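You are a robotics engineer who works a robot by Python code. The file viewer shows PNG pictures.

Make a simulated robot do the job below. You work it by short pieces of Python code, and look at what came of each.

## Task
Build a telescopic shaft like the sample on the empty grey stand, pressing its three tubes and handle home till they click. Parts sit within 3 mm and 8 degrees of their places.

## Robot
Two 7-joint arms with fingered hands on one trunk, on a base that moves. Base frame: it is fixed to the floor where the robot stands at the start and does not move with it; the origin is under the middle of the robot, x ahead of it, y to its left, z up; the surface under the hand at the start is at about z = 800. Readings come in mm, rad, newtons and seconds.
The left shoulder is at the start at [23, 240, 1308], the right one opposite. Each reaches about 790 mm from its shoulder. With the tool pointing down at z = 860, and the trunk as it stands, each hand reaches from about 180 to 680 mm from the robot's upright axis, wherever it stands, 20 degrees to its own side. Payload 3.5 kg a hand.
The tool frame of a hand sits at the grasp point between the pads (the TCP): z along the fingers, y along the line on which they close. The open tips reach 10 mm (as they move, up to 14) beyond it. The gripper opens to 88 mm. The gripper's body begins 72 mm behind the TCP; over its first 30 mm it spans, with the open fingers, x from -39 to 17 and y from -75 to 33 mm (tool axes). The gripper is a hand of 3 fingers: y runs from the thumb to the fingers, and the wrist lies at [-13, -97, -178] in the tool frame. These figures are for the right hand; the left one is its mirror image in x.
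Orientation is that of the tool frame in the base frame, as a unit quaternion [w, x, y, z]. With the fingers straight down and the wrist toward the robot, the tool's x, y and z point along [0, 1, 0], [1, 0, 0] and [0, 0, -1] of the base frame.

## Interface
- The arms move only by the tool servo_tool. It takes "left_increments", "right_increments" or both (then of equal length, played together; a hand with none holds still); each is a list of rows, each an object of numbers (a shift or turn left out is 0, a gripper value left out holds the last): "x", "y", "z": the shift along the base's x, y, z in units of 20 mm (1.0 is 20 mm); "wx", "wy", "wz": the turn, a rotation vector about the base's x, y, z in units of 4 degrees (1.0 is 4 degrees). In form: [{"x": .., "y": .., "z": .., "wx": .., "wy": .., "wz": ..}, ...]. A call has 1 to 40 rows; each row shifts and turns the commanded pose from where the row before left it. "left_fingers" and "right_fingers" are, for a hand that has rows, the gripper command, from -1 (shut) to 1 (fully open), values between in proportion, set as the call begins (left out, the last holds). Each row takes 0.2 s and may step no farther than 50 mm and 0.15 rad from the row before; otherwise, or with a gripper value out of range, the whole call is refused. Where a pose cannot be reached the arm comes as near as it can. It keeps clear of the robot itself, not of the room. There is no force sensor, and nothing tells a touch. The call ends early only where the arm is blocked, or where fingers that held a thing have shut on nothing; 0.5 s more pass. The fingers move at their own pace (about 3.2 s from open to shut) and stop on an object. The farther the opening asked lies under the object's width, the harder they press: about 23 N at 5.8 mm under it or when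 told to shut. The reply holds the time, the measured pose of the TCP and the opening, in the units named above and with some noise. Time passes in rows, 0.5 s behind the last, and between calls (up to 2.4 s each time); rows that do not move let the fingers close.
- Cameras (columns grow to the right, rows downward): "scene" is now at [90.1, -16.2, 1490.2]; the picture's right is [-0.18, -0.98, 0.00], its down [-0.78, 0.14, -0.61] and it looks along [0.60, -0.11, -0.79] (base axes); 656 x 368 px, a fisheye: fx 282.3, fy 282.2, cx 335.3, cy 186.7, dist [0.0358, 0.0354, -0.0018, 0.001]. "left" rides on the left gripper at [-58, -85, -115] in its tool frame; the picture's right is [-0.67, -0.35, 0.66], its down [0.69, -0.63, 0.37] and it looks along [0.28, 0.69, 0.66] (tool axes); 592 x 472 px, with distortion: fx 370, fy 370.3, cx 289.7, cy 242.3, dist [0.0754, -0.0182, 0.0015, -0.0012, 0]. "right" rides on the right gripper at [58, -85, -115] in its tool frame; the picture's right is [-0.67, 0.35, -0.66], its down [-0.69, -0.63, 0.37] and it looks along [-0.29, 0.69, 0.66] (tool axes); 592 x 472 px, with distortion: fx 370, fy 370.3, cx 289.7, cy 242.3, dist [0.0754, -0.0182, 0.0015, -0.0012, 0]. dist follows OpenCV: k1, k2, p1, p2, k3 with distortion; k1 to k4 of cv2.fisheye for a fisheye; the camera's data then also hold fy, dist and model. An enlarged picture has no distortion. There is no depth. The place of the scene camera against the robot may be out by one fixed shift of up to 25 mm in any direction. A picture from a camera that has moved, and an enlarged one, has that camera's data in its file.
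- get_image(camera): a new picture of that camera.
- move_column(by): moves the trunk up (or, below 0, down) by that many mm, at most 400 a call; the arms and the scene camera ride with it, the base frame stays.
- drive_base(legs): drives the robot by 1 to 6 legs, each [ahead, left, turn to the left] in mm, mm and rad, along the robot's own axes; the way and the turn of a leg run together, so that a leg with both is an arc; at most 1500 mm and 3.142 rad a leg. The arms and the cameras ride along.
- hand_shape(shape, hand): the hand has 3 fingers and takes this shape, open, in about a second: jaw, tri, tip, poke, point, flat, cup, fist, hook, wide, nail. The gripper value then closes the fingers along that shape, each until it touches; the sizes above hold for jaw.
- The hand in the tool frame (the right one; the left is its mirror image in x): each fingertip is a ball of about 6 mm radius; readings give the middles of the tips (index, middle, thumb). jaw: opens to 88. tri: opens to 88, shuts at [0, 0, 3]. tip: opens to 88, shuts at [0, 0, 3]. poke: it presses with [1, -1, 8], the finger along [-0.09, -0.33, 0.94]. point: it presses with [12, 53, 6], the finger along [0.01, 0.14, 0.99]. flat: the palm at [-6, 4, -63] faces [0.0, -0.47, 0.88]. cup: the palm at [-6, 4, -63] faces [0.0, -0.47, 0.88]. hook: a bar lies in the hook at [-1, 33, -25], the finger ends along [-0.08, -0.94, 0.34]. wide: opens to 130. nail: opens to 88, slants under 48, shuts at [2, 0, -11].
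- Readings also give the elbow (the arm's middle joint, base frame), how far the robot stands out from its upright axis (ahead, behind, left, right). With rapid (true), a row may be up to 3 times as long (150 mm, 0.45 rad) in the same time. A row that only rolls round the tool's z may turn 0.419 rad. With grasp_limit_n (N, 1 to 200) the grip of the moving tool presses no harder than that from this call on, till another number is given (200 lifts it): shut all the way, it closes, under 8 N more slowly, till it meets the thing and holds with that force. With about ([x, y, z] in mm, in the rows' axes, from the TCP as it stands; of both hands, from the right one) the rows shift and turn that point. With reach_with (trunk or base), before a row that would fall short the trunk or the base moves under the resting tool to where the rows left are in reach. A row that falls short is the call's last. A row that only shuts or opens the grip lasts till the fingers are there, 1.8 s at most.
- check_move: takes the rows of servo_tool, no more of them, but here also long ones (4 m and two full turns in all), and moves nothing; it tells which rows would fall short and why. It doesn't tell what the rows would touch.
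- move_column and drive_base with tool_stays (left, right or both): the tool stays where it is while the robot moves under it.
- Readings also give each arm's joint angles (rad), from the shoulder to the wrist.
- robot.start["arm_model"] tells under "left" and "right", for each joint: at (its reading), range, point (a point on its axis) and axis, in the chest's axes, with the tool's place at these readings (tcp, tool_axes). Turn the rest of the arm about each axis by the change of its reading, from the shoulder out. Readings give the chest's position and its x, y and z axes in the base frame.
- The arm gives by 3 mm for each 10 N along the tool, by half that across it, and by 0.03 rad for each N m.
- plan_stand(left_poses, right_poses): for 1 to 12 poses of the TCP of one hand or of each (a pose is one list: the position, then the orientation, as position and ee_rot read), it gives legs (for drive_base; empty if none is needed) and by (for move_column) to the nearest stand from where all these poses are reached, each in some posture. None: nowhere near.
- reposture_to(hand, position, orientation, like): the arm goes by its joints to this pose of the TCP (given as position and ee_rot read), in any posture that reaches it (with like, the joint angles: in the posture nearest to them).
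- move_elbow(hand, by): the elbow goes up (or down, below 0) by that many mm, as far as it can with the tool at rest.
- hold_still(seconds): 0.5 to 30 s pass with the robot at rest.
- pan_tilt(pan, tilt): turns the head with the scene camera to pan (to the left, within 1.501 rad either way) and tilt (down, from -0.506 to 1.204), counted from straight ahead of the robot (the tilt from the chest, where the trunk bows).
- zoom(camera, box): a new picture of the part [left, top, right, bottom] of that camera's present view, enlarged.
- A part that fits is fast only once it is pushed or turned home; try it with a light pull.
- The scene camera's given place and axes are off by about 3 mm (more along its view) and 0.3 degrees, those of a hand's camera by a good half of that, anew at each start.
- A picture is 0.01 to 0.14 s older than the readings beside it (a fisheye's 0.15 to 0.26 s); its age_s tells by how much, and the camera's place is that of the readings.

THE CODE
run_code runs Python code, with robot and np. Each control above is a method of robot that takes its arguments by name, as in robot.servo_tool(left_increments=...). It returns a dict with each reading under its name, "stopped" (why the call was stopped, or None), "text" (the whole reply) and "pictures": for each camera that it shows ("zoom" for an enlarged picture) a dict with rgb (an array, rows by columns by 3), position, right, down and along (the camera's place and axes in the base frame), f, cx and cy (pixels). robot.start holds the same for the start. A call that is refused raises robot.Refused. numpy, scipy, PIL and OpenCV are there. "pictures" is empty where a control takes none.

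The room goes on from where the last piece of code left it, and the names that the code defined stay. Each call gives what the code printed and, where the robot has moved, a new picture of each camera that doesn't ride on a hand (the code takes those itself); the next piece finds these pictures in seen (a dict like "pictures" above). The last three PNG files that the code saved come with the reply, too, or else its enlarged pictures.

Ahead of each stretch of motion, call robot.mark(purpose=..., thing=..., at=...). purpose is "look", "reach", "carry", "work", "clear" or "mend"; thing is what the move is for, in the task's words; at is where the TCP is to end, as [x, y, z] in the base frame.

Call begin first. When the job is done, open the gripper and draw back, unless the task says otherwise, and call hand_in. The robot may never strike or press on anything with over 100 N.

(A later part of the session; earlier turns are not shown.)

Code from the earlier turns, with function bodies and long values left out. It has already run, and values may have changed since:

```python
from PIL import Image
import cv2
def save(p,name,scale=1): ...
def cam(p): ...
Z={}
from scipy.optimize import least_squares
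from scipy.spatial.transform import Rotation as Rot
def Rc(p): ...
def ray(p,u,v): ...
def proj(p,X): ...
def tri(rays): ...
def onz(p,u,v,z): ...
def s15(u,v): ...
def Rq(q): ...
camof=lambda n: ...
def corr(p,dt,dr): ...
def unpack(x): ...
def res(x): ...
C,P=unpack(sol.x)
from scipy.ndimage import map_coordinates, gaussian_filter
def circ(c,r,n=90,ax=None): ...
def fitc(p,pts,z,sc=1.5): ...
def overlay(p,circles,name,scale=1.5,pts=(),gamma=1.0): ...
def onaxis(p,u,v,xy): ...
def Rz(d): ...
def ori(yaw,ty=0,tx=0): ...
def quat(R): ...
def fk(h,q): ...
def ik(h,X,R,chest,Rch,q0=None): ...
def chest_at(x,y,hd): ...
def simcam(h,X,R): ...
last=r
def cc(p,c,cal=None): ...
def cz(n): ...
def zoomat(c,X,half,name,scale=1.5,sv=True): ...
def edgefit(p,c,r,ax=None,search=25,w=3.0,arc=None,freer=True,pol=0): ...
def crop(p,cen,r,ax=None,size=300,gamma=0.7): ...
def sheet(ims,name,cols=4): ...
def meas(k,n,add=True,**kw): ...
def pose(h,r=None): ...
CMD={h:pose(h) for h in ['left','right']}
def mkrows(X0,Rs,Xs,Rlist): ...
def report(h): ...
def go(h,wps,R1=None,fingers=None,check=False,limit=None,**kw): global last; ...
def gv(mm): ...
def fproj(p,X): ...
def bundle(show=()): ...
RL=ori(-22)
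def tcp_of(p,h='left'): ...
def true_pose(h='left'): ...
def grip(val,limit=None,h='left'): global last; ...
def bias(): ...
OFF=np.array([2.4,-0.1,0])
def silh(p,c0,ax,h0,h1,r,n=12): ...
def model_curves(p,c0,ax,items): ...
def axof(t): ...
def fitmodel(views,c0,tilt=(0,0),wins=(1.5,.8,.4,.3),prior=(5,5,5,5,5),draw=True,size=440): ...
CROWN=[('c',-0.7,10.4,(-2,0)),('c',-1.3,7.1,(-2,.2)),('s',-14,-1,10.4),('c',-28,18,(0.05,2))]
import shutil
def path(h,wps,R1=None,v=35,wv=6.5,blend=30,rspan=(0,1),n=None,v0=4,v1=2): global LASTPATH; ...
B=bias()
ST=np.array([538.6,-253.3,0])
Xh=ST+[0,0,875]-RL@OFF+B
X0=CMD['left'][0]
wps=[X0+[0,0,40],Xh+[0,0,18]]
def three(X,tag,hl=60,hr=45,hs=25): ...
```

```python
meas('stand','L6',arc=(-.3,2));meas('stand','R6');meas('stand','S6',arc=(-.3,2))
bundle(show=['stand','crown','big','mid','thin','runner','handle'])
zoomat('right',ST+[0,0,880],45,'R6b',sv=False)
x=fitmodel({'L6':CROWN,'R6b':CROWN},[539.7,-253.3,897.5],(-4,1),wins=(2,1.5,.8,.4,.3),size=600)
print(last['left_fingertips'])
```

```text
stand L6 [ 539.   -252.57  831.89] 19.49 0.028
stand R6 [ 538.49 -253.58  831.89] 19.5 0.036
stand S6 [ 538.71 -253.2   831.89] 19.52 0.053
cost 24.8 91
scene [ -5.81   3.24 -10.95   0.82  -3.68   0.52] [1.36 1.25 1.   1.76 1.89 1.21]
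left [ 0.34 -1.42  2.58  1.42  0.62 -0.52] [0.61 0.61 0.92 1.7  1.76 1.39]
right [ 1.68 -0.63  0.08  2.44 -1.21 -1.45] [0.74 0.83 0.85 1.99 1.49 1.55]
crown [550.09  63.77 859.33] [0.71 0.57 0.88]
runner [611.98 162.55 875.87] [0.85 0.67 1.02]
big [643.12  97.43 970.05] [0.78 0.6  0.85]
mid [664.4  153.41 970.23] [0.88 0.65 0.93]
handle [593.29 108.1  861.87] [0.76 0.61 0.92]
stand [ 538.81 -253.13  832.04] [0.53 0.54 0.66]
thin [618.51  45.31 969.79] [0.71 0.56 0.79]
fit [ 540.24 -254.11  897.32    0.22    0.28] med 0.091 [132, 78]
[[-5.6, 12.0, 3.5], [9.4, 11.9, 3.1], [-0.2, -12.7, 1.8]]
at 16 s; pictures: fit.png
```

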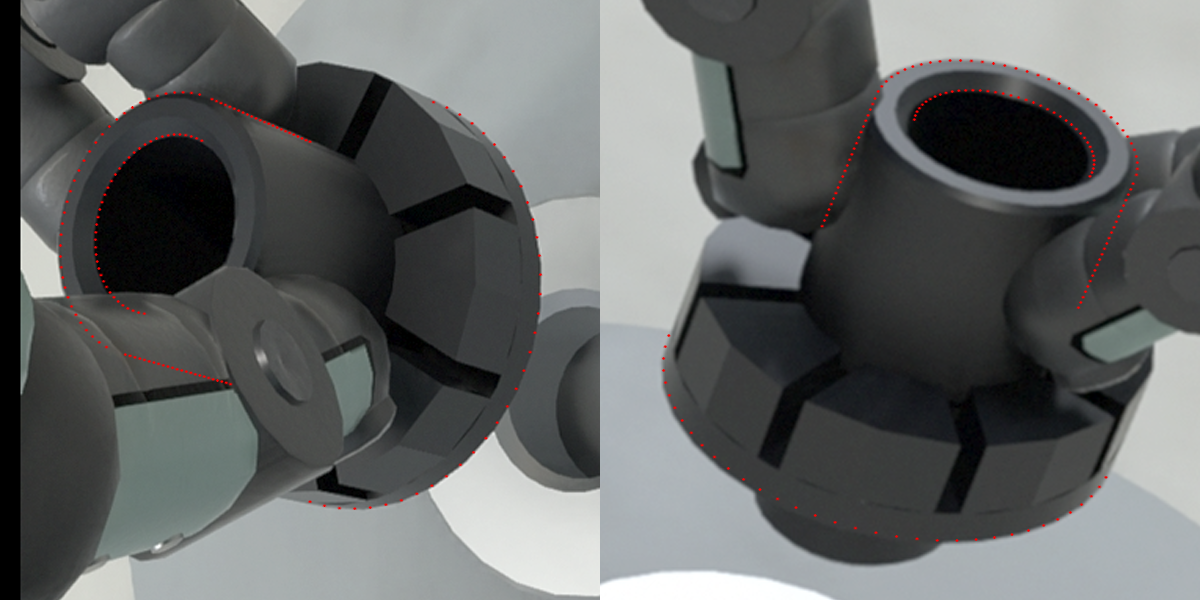

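```python
ST=np.array([*P['stand'][:2],0])
X0=CMD['left'][0];d=np.array([-1.3,0.9,0])
go('left',[X0+d+[0,0,-10],X0+d+[0,0,-37.5]],v=6,blend=4,v0=4,v1=2)
print(true_pose()[0])
three(ST+[0,0,848],'7',hl=75)
x=fitmodel({'L7':CROWN,'R7':CROWN},ST+[0,0,860],(0,0),size=600)
```

```text
t=17.8 stop=None pos=[ 536.8 -254.4  854.4] err=[-0.85  0.74  2.11] rot_err=[0.   0.   0.14] grip=13.2
[ 537.32 -254.15  854.92]
fit [ 538.84 -252.51  859.92    1.27    0.27] med 0.088 [129, 72]
at 18 s; pictures: scene, three.png, fit.png
```

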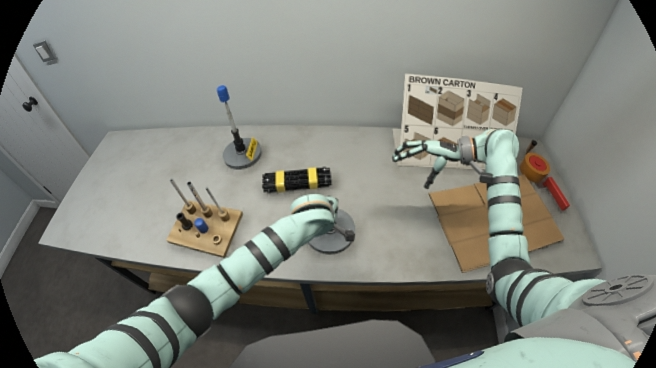

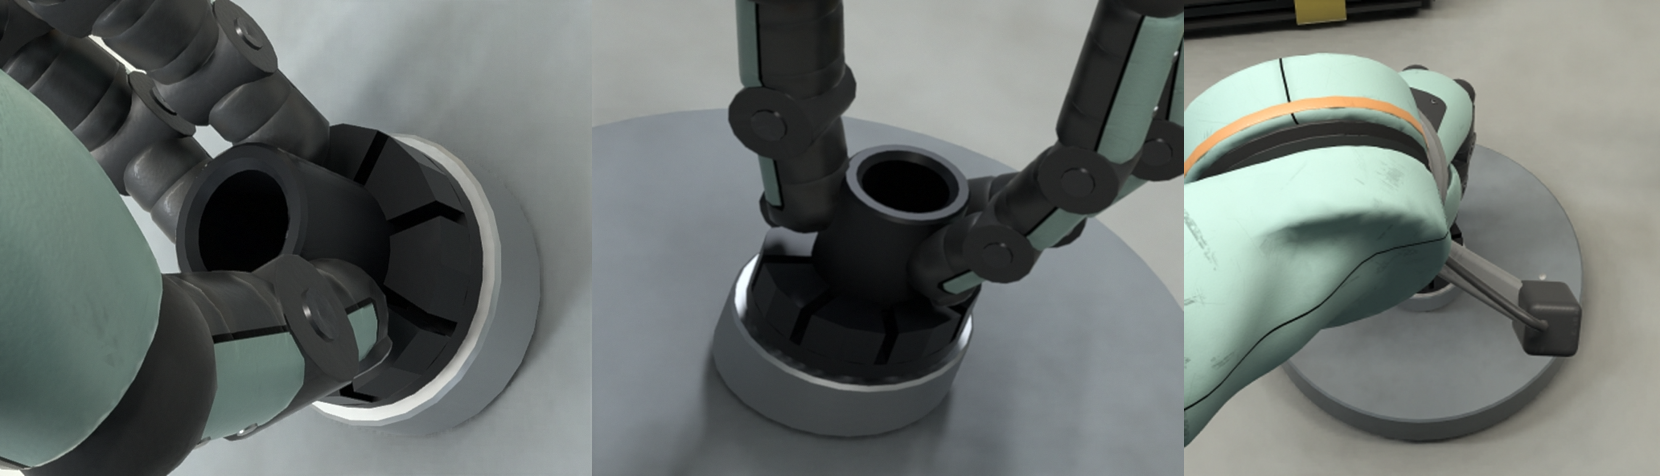

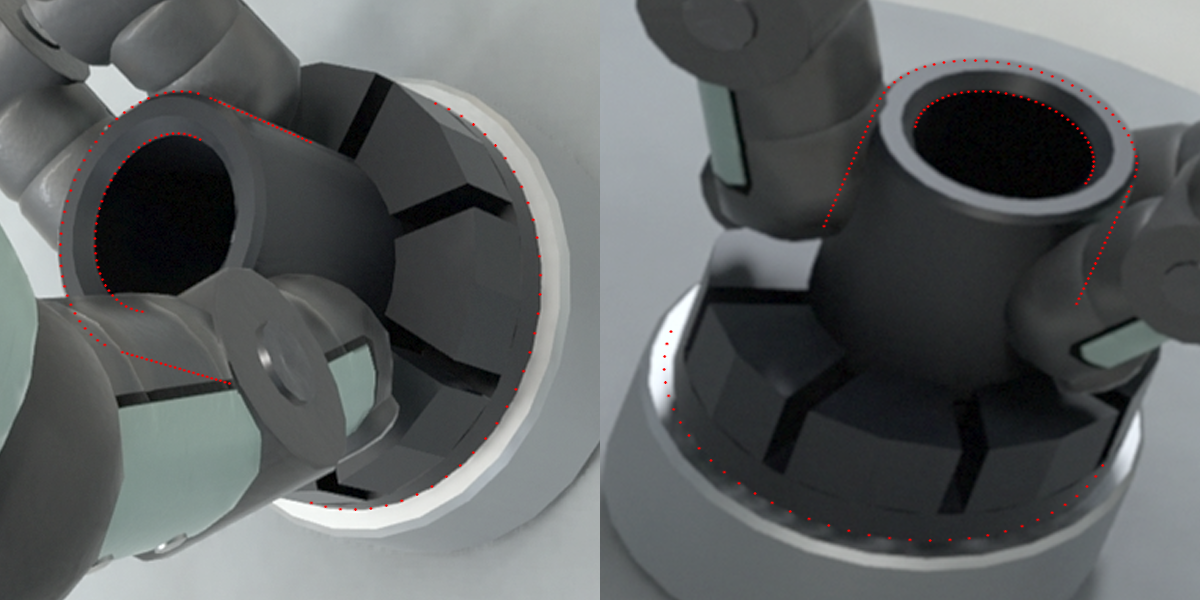

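```python
X0=CMD['left'][0]
robot.mark(purpose='clear',thing='black crown of the shaft',at=(X0-B).round(1).tolist())
grip(gv(31))
Xg=np.array([*P['big'][:2],959.])-RL@OFF
robot.mark(purpose='reach',thing='thick tube',at=Xg.round(1).tolist())
go('left',[X0+[0,0,100],Xg+B+[0,0,62],Xg+B+[0,0,28]],blend=[(75,120),(70,30)],v0=8,v1=3,v=40)
print(np.array(LASTPATH[0]).round())
```

```text
t=19.1 stop=None pos=[ 536.2 -253.9  853.4] err=[-1.45  1.24  1.11] rot_err=[0.   0.   0.14] grip=31.5
[[-4.5, 20.8, 2.8], [8.9, 21.1, 3.8], [0.3, -22.1, 1.7]]
t=23.6 stop=None pos=[641.9  94.6 984.5] err=[-1.58 -0.1   0.71] rot_err=[0.   0.   0.14] grip=31.6
[[ 538. -255.  863.]
 [ 538. -255.  880.]
 [ 539. -250.  905.]
 [ 545. -232.  934.]
 [ 554. -201.  955.]
 [ 565. -165.  968.]
 [ 576. -127.  976.]
 [ 588.  -89.  983.]
 [ 599.  -52.  990.]
 [ 611.  -14.  997.]
 [ 621.   20. 1004.]
 [ 630.   49. 1008.]
 [ 637.   73. 1008.]
 [ 641.   88. 1002.]
 [ 643.   94.  994.]
 [ 643.   95.  988.]
 [ 643.   95.  984.]]
at 24 s; pictures: scene
```

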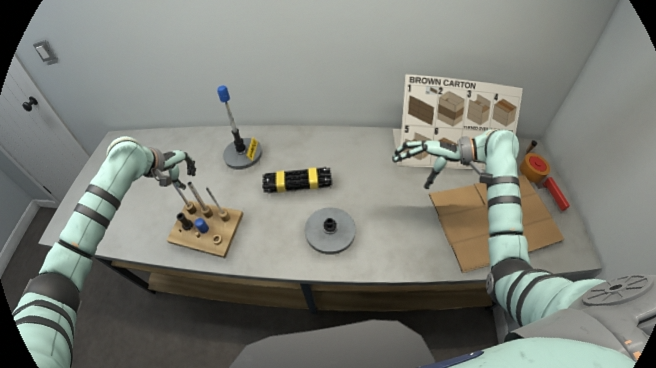

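```python
print(true_pose()[0],Xg)
three(ST+[0,0,848],'8c',hl=75) if False else None
zoomat('right',ST+[0,0,848],45,'R8c',sv=False);zoomat('scene',ST+[0,0,848],25,'S8c',sv=False)
xc=fitmodel({'R8c':CROWN[:3],'S8c':CROWN},ST+[0,0,860],(0,0),size=500,prior=(5,5,5,.05,.05))
meas('stand','S8c',arc=(0,2),add=False)
three(P['big']+[0,0,8],'8',hl=60);im=meas('big','L8');sheet([im],'sheet.png',1)
```

```text
[642.19  94.74 985.91] [642.32  95.17 959.  ]
fit [ 537.74 -252.87  862.     -0.01    0.  ] med 0.091 [118, 109]
stand S8c [ 538.86 -253.14  832.04] 19.46 0.052
big L8 [642.03  97.71 970.05] 5.86 0.016
at 24 s; pictures: fit.png, three.png, sheet.png
```

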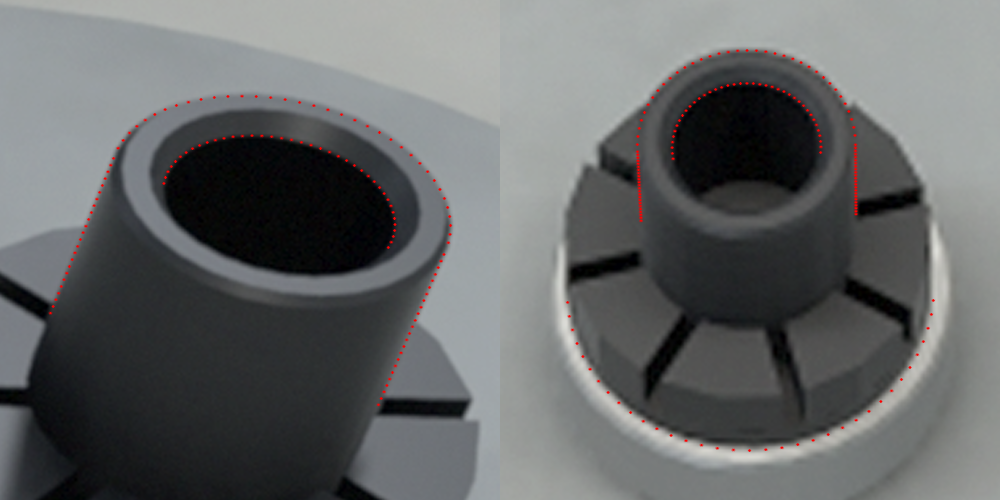

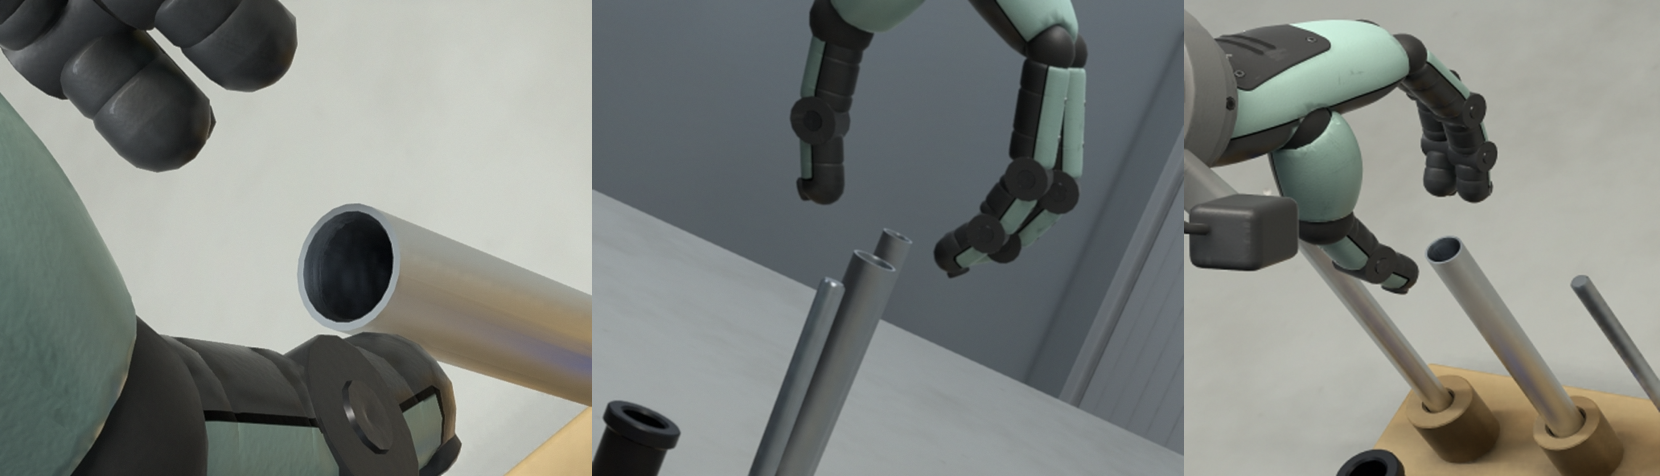

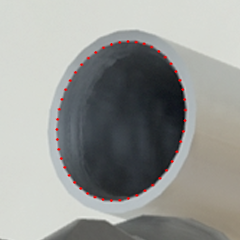

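```python
meas('stand','R8c',arc=(0,2),add=False)
print(Z['R8c']['position'],Z['R7']['position'],Z['R8c']['age_s'])
overlay(cz('R8c'),[(P['stand'],19.5),(P['stand'],18),(P['stand']+[0,0,27.3],10.4)],'o.png',gamma=.7)
p=cz('S8');print(edgefit(p,P['big'],5.9,pol=1,w=2))
```

```text
stand R8c [ 537.98 -252.76  832.04] 19.39 0.072
[ 442.8 -542.3 1092.9] [ 442.5 -545.1 1092.1] 0.027
(array([643.05,  97.3 , 970.05]), 5.812665381987707, 0.025841212453811213)
at 24 s; pictures: o.png
```

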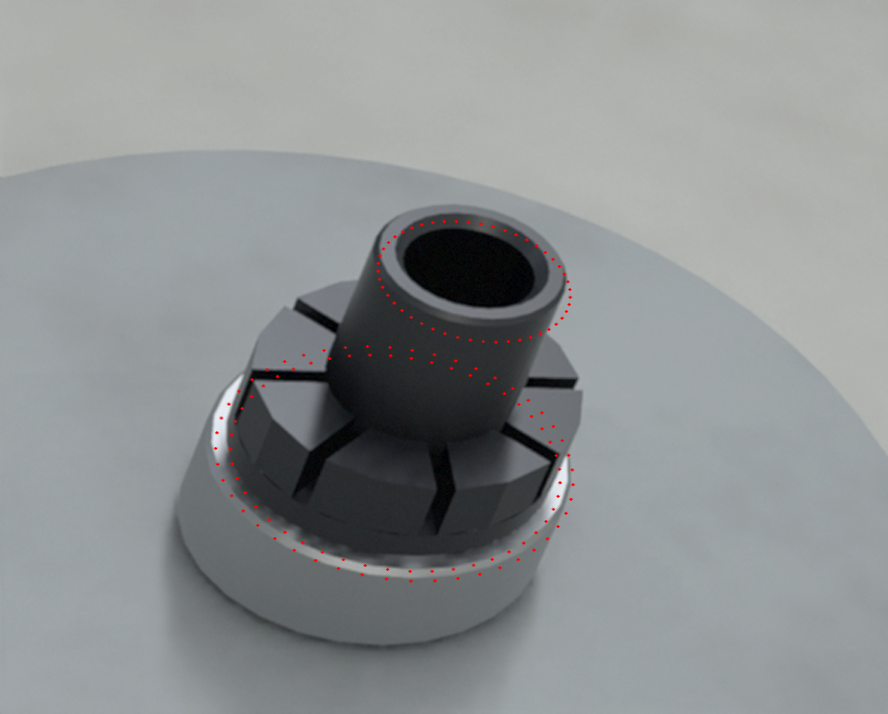

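```python
def upright(n,X,half,size=480,gamma=.6,marks=()):
    p=cz(n);X=np.array(X,float);a=X-p['position'];D=np.linalg.norm(a);a/=D
    r=np.cross(a,[0,0,1.]);r/=np.linalg.norm(r);dn=np.cross(a,r);f=size/2/half*D
    K2=np.array([[f,0,size/2],[0,f,size/2],[0,0,1]]);K1=np.array([[p['f'],0,p['cx']],[0,p['f'],p['cy']],[0,0,1]])
    H=K2@np.array([r,dn,a])@Rc(p)@np.linalg.inv(K1)
    im=cv2.warpPerspective((255*(np.asarray(p['rgb'])/255.)**gamma).astype(np.uint8),H,(size,size),flags=cv2.INTER_CUBIC)
    q=dict(position=p['position'],right=r,down=dn,along=a,f=f,cx=size/2,cy=size/2)
    for m in marks:
        for u in proj(q,circ(m[0],m[1],40,m[2] if len(m)>2 else None)): cv2.circle(im,(int(u[0]*16),int(u[1]*16)),12,(255,0,0),-1,cv2.LINE_AA,4)
    return im
SA=np.array([891.8,0.4,0])
sheet([upright('R7',ST+[0,0,843],28),upright('R8c',ST+[0,0,843],28),upright('S8c',ST+[0,0,843],28),upright('Rsample',SA+[0,0,843],28),upright('Lsample',SA+[0,0,843],28),upright('L2samplelow',SA+[0,0,843],28)],'cmp.png',3)
```

```text
at 24 s; pictures: cmp.png
```

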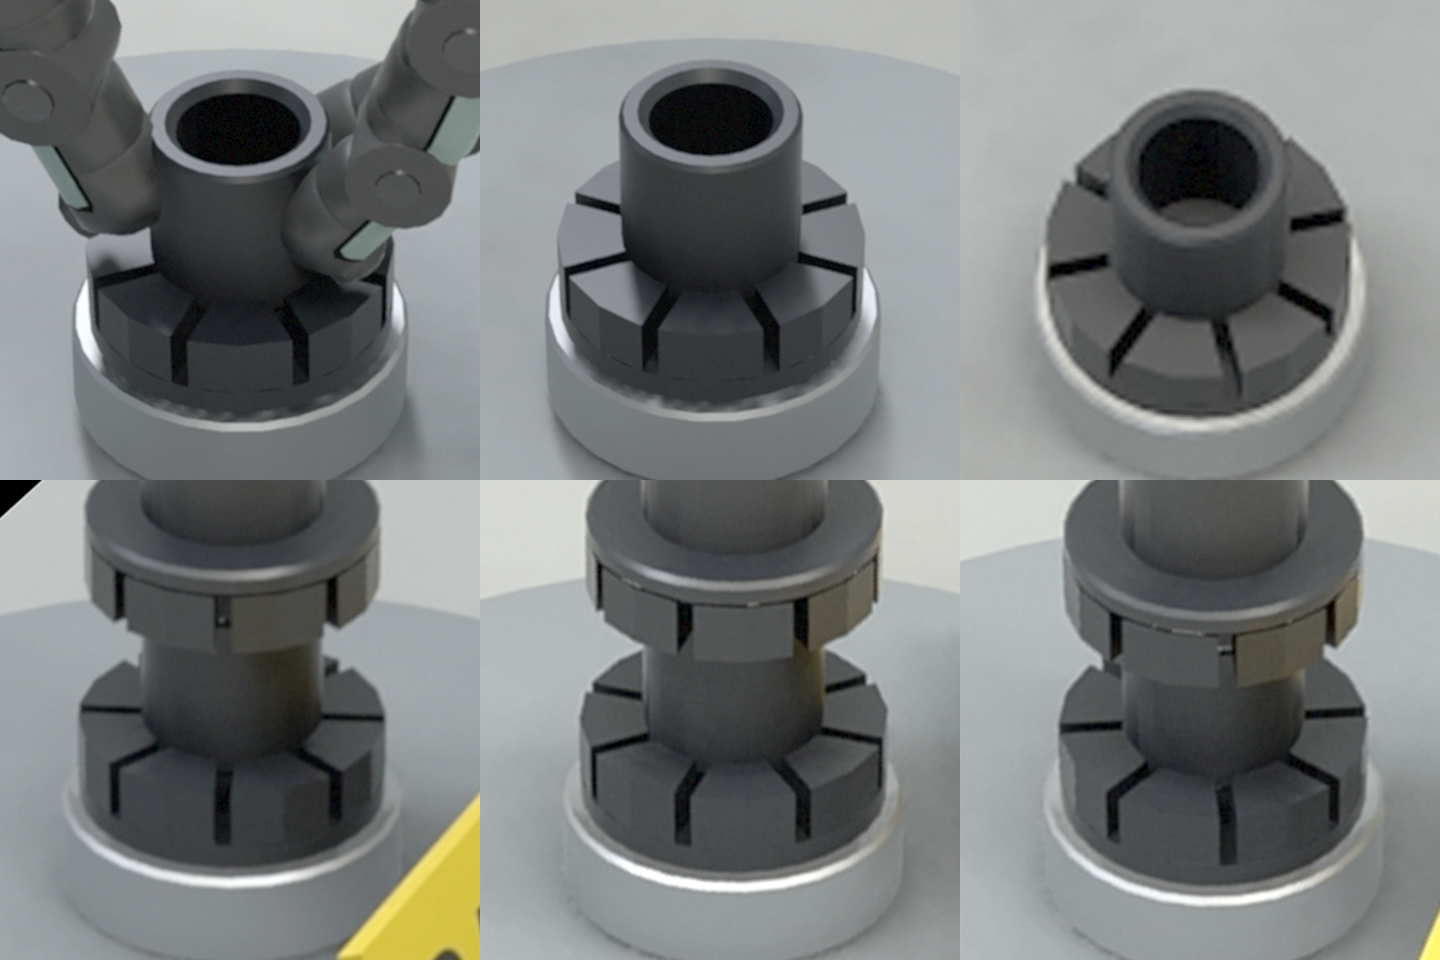

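```python
X0=CMD['left'][0]
go('left',[X0+[-0.5,0.5,-26.5]],v=8,v0=5,v1=2)
X,R=true_pose();print(X)
three(P['big']+[0,0,-5],'9',hl=60);im=meas('big','L9',add=False,arc=(-2,.6));sheet([im],'sheet.png',1)
cen=edgefit(cz('L9'),P['big'],5.9,pol=1,w=2)[0];print(R.T@(cen-X))
```

```text
t=24.9 stop=None pos=[641.8  95.7 959. ] err=[-1.18  0.5   1.71] rot_err=[0.   0.   0.14] grip=31.6
[640.99  95.06 959.63]
big L9 [642.02  97.24 970.05] 5.87 0.014
[  2.4    0.13 -10.43]
at 25 s; pictures: scene, three.png, sheet.png
```

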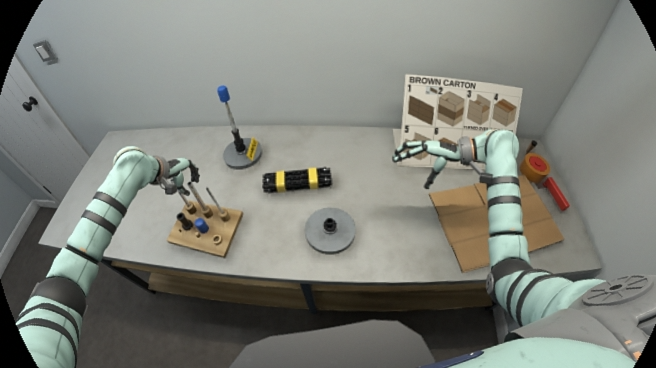

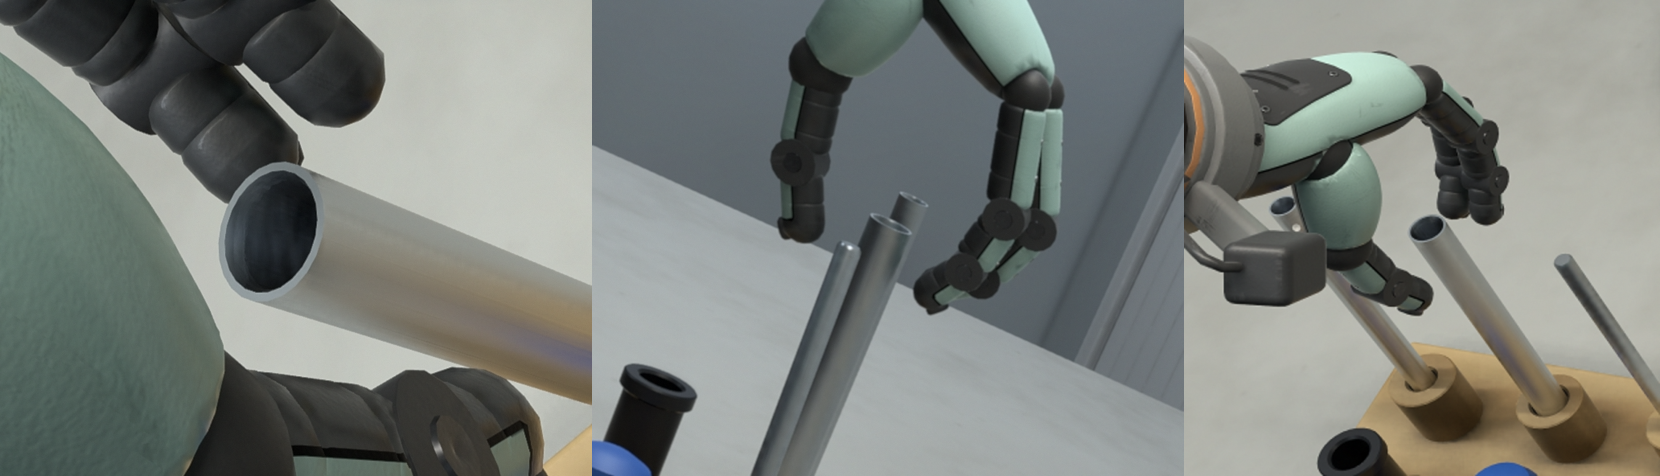

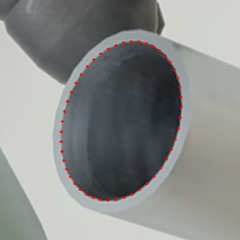

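```python
grip(-1)
X,R=true_pose();print(X)
three(P['big']+[0,0,-45],'10',hl=120,hr=60,hs=40)
def TUBE(r,ri,L=150,h0=-25,h1=-115): return [('c',0,ri,(-2,.3)),('s',h1,h0,r)]
x=fitmodel({'L10':TUBE(6.8,5.87),'S10':TUBE(6.8,5.87)},P['big'],(0,0),size=600)
```

```text
t=26.8 stop=None pos=[642.2  95.5 959.3] err=[-0.78  0.3   2.01] rot_err=[-0.03 -0.16  0.14] grip=4.1
[[-6.4, -2.1, -0.2], [7.8, 10.3, 3.5], [-1.8, -6.8, 0.8]]
[641.33  94.87 959.94]
fit [648.26  99.64 965.24   3.83   1.01] med 0.098 [48, 40]
at 27 s; pictures: scene, three.png, fit.png
```

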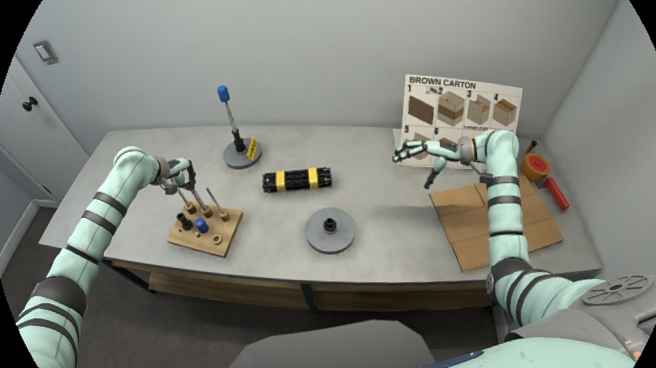

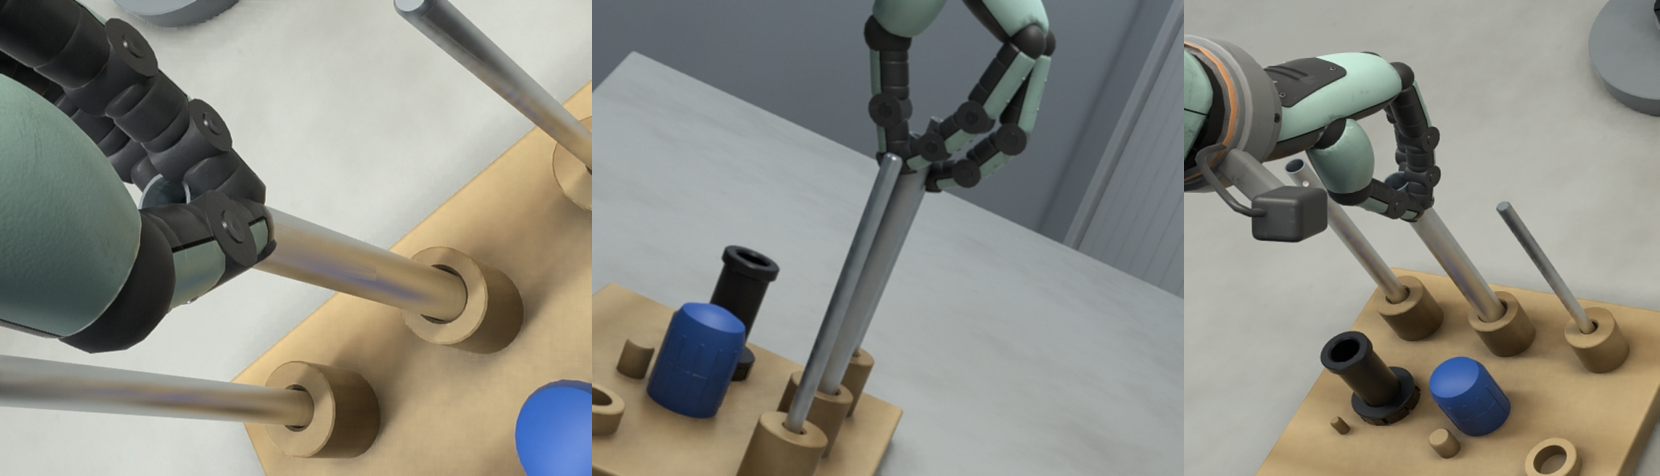

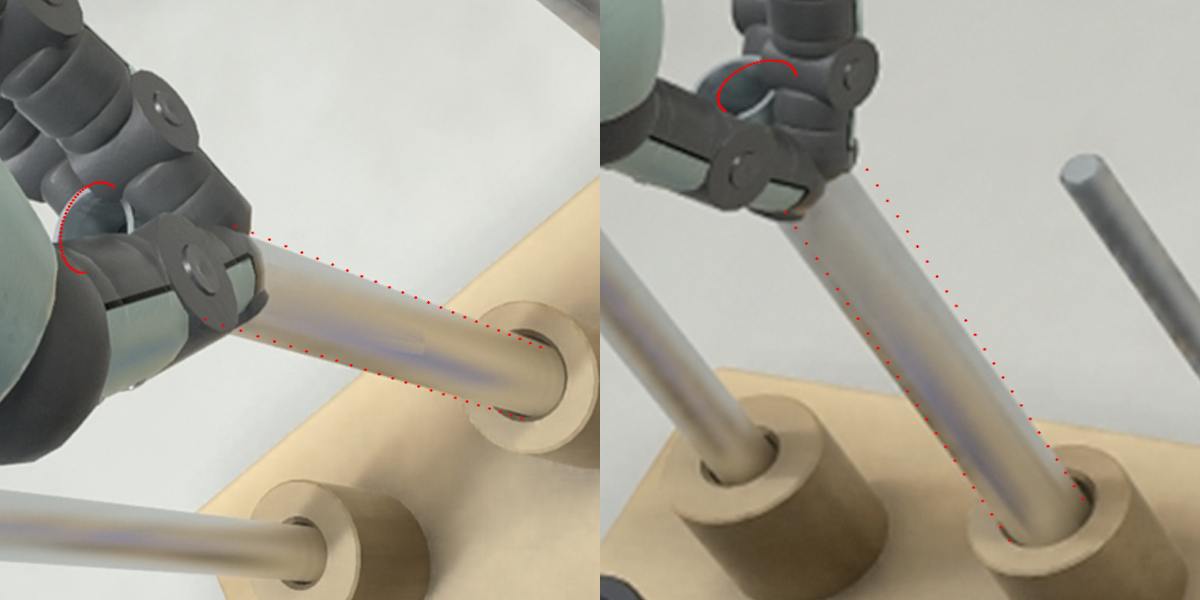

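```python
robot.mark(purpose='mend',thing='thick tube',at=pose('left')[0].round(1).tolist())
grip(gv(22))
X,R=true_pose();print(X)
three(P['big']+[0,0,-5],'11',hl=60);im=meas('big','L11',add=False,arc=(-2,.6),search=60);sheet([im],'sheet.png',1)
cen=edgefit(cz('L11'),P['big'],5.9,pol=1,w=2,search=60)[0];print(R.T@(cen-X))
```

```text
t=28.3 stop=None pos=[642.   95.4 959.3] err=[-0.98  0.2   2.01] rot_err=[0.   0.   0.14] grip=22.3
[[-5.9, 16.8, 3.6], [9.8, 17.1, 2.6], [-0.4, -17.5, 2.0]]
[641.22  94.8  959.94]
big L11 [641.32  97.28 970.05] 5.87 0.011
[  2.33  -0.85 -10.11]
at 28 s; pictures: scene, three.png, sheet.png
```

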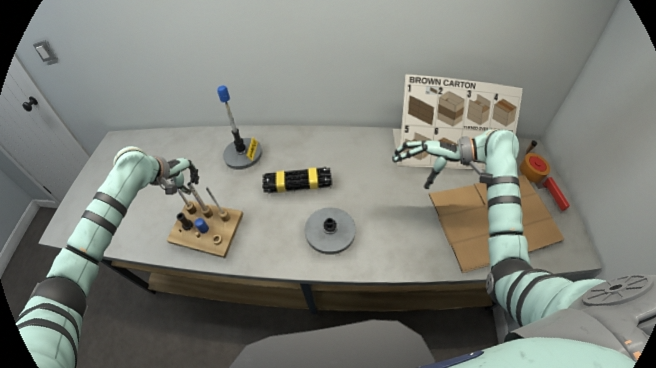

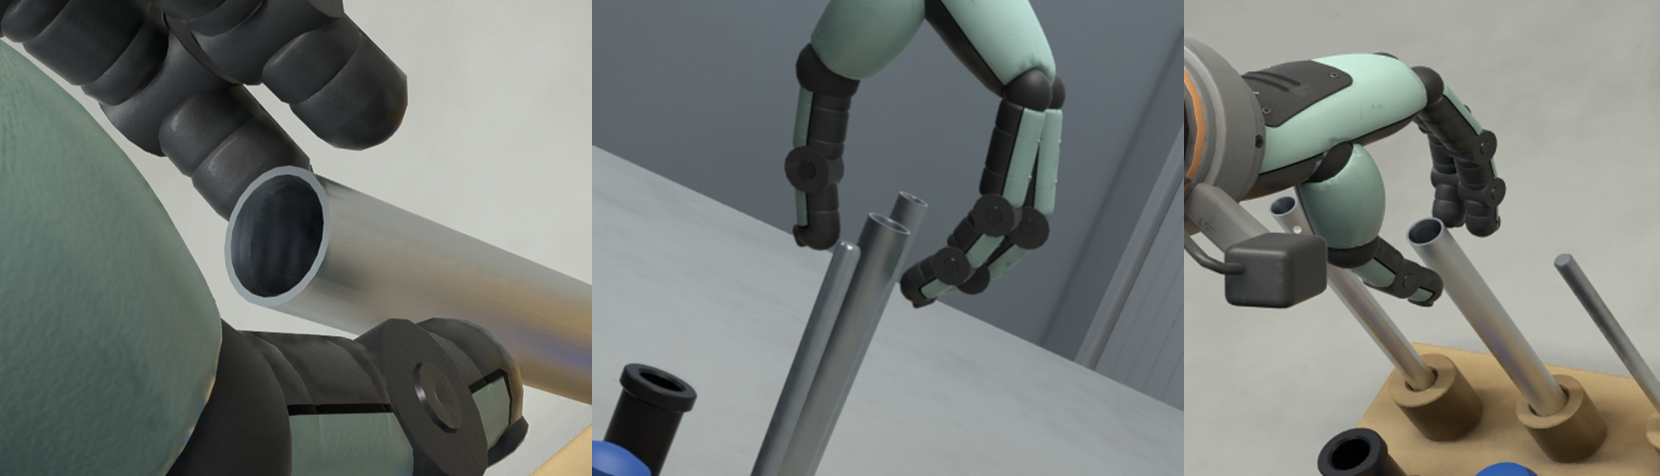

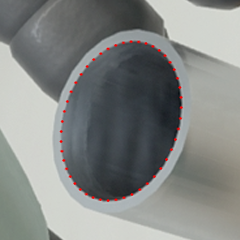

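```python
grip(gv(2.5),limit=7)
X,R=true_pose();print(X)
three(P['big']+[0,0,-10],'12',hl=60,hr=36,hs=25)
print(last['text'])
```

```text
t=29.8 stop=None pos=[642.   95.4 959.2] err=[-0.98  0.2   1.91] rot_err=[0.   0.   0.14] grip=6.2
[[-5.4, 6.2, 2.9], [10.6, 9.4, 2.8], [0.0, -10.3, 1.5]]
[641.25  94.78 959.86]
time_s: 29.8
left_position: [642.0, 95.4, 959.2]
left_ee_rot: [0.0, 0.828, 0.56, 0.0]
left_grip_width: 6.2
left_shape: jaw
left_fingertips: [[-5.4, 6.2, 2.9], [10.6, 9.4, 2.8], [0.0, -10.3, 1.5]]
left_joint angles: [0.592, 0.757, -0.48, 1.393, 1.23, -1.162, 0.318]
left_elbow: [274.7, 229.1, 1139.3]
right_position: [536.0, -444.4, 1019.4]
right_ee_rot: [-0.1, 0.272, 0.913, 0.288]
right_grip_width: 87.6
right_shape: jaw
right_fingertips: [[4.7, 48.5, 1.1], [-8.5, 49.6, 2.7], [-0.7, -50.2, 0.5]]
right_joint angles: [0.36, 0.339, 0.368, 1.459, 2.077, -2.016, -0.213]
right_elbow: [227.7, -534.3, 1054.1]
left joints allow a turn about the tool's z of: [1.222, -2.269]
trunk travel left (down, up): [-380.0, 74.0]
robot x, y, heading: [77.4, -187.5, 0.004]
stands out: [606.0, 252.0, 494.0, 475.0]
chest position: [57.8, -190.1, 1306.3]
chest axes: [[0.9998, -0.0016, -0.0181], [0.0016, 1.0, -0.0001], [0.0181, 0.0001, 0.9998]]
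head pan, tilt: [-0.18, 0.895]
at 30 s; pictures: scene, three.png
```

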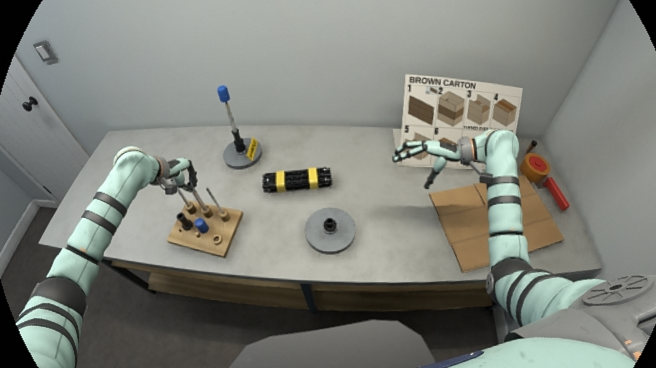

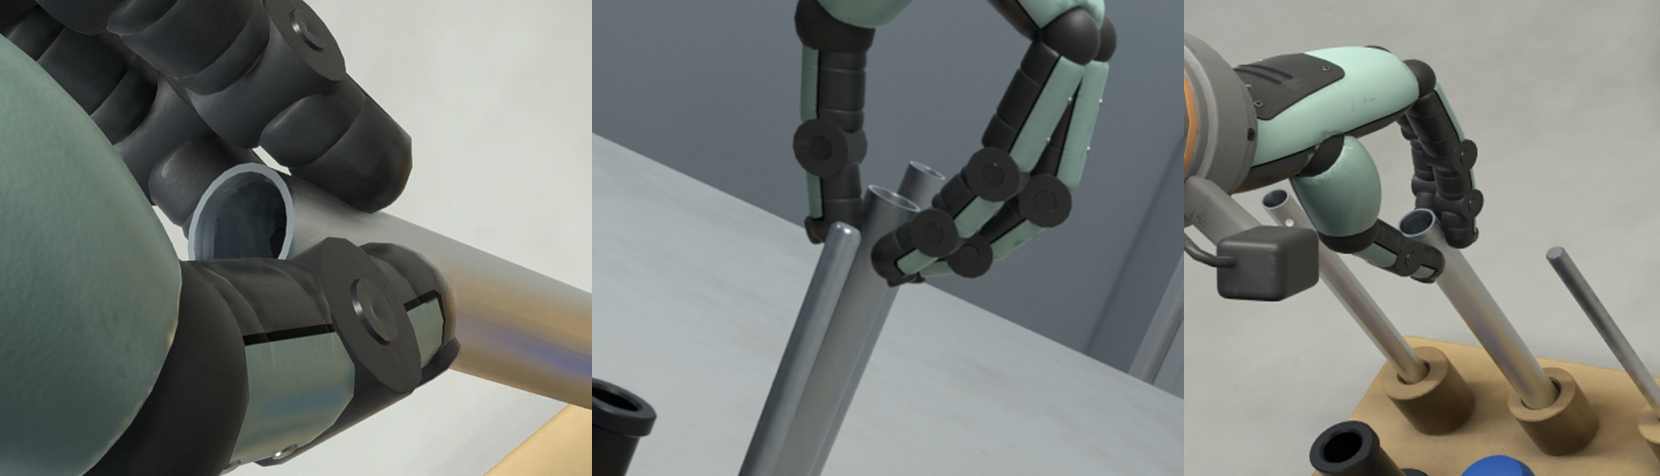

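```python
robot.mark(purpose='carry',thing='thick tube',at=[537,-257,985])
X0=CMD['left'][0]
go('left',[X0+[0,0,24]],v=8,v0=5,v1=5);print(last['left_fingertips'])
X,R=true_pose();print(X)
three(P['big']+[0,0,-40],'13',hl=120,hr=60,hs=40)
x=fitmodel({'L13':TUBE(6.8,5.87),'S13':TUBE(6.8,5.87)},X+R@[4.1,0,-10.2],(0.4,0.7),size=600)
```

```text
t=31.0 stop=None pos=[641.3  94.2 982.9] err=[-1.68 -1.    1.61] rot_err=[0.   0.   0.14] grip=6.0
[[-5.4, 6.2, 2.9], [10.3, 8.9, 3.3], [0.0, -10.3, 1.5]]
[642.44  94.8  983.56]
fit [640.73  97.19 996.21  -0.88  -0.37] med 0.096 [65, 53]
at 31 s; pictures: scene, three.png, fit.png
```

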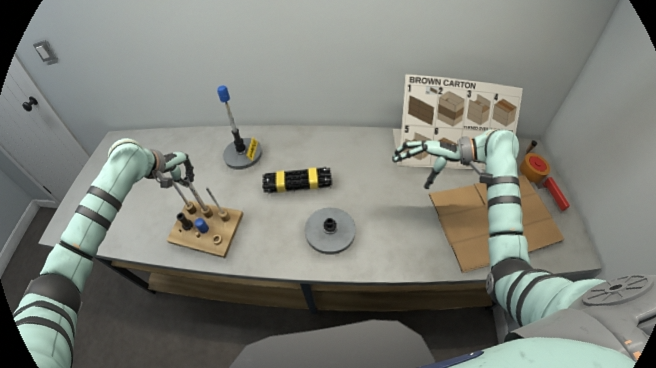

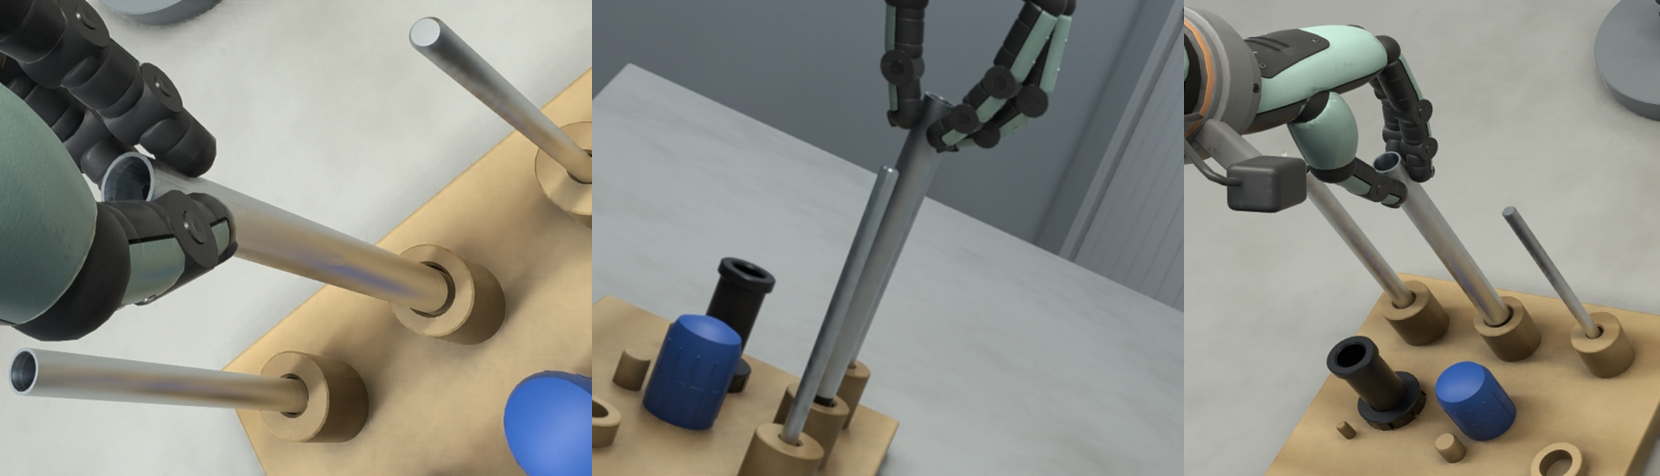

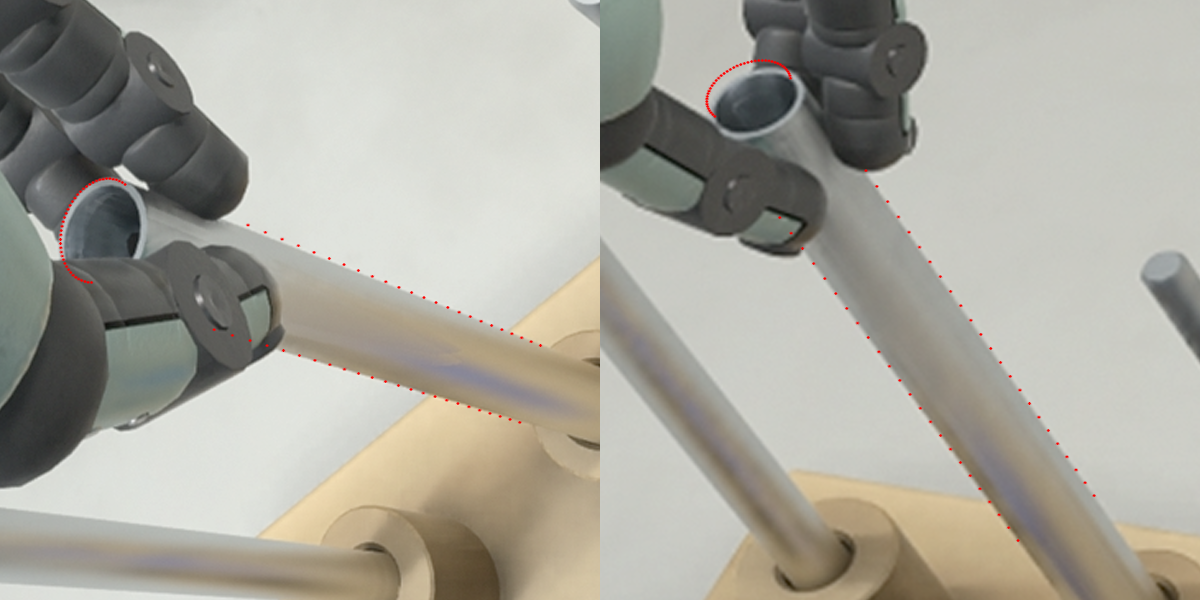

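```python
BS=np.array([0.3,-0.8,-2.3]);BB=np.array([1.2,0.3,-2.3])
X0=CMD['left'][0]
Xh=ST+[0,0,1008]-RL@[3.8,0,0]+BS
wps=[X0+[0,0,42],[575,66,1024],[Xh[0],Xh[1],1024],Xh]
kw=dict(blend=[(22,30),(35,50),(60,16)],v0=7,v1=2,v=32)
go('left',wps,check=True,**kw)
Xs=np.array(LASTPATH[0]);print(Xs.round(),np.linalg.norm(Xs[:,:2]+[1,3]-P['thin'][:2],axis=1).min())
go('left',wps,**kw);print(last['left_fingertips'])
```

```text
19 every row is in reach
left fingertips at the last pose, as now bent (base frame): [[541.0, -264.0, 1004.0], [549.0, -251.0, 1003.0], [528.0, -253.0, 1005.0]]
[[ 643.   95.  990.]
 [ 643.   95. 1005.]
 [ 629.   89. 1022.]
 [ 601.   77. 1024.]
 [ 580.   54. 1024.]
 [ 570.   23. 1024.]
 [ 566.   -8. 1024.]
 [ 563.  -40. 1024.]
 [ 559.  -71. 1024.]
 [ 556. -103. 1024.]
 [ 552. -134. 1024.]
 [ 548. -166. 1024.]
 [ 545. -196. 1024.]
 [ 542. -222. 1023.]
 [ 540. -240. 1021.]
 [ 538. -251. 1017.]
 [ 538. -256. 1012.]
 [ 538. -257. 1008.]
 [ 538. -257. 1006.]] 38.08671419115284
t=35.9 stop=None pos=[ 537.6 -256.4 1007.8] err=[-0.09  1.05  2.1 ] rot_err=[0.   0.   0.14] grip=6.0
[[-5.4, 6.2, 2.9], [9.4, 8.5, 2.9], [0.0, -10.3, 1.5]]
at 36 s; pictures: scene
```

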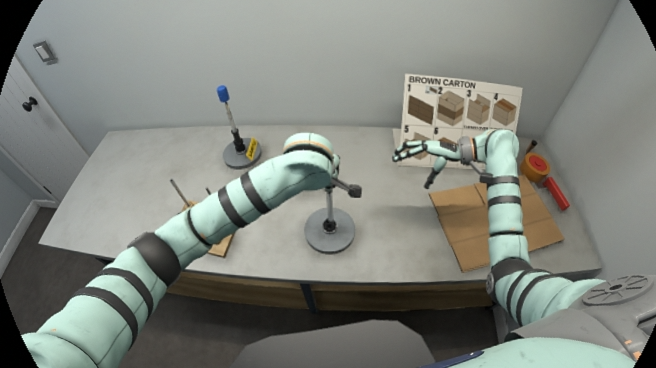

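```python
X,R=true_pose();print(X)
three(ST+[0,0,870],'14',hl=50,hr=40,hs=25)
zoomat('right',ST+[0,0,940],115,'R14w',sv=True)
```

```text
[ 537.06 -256.78 1008.86]
at 36 s; pictures: three.png, R14w.png
```

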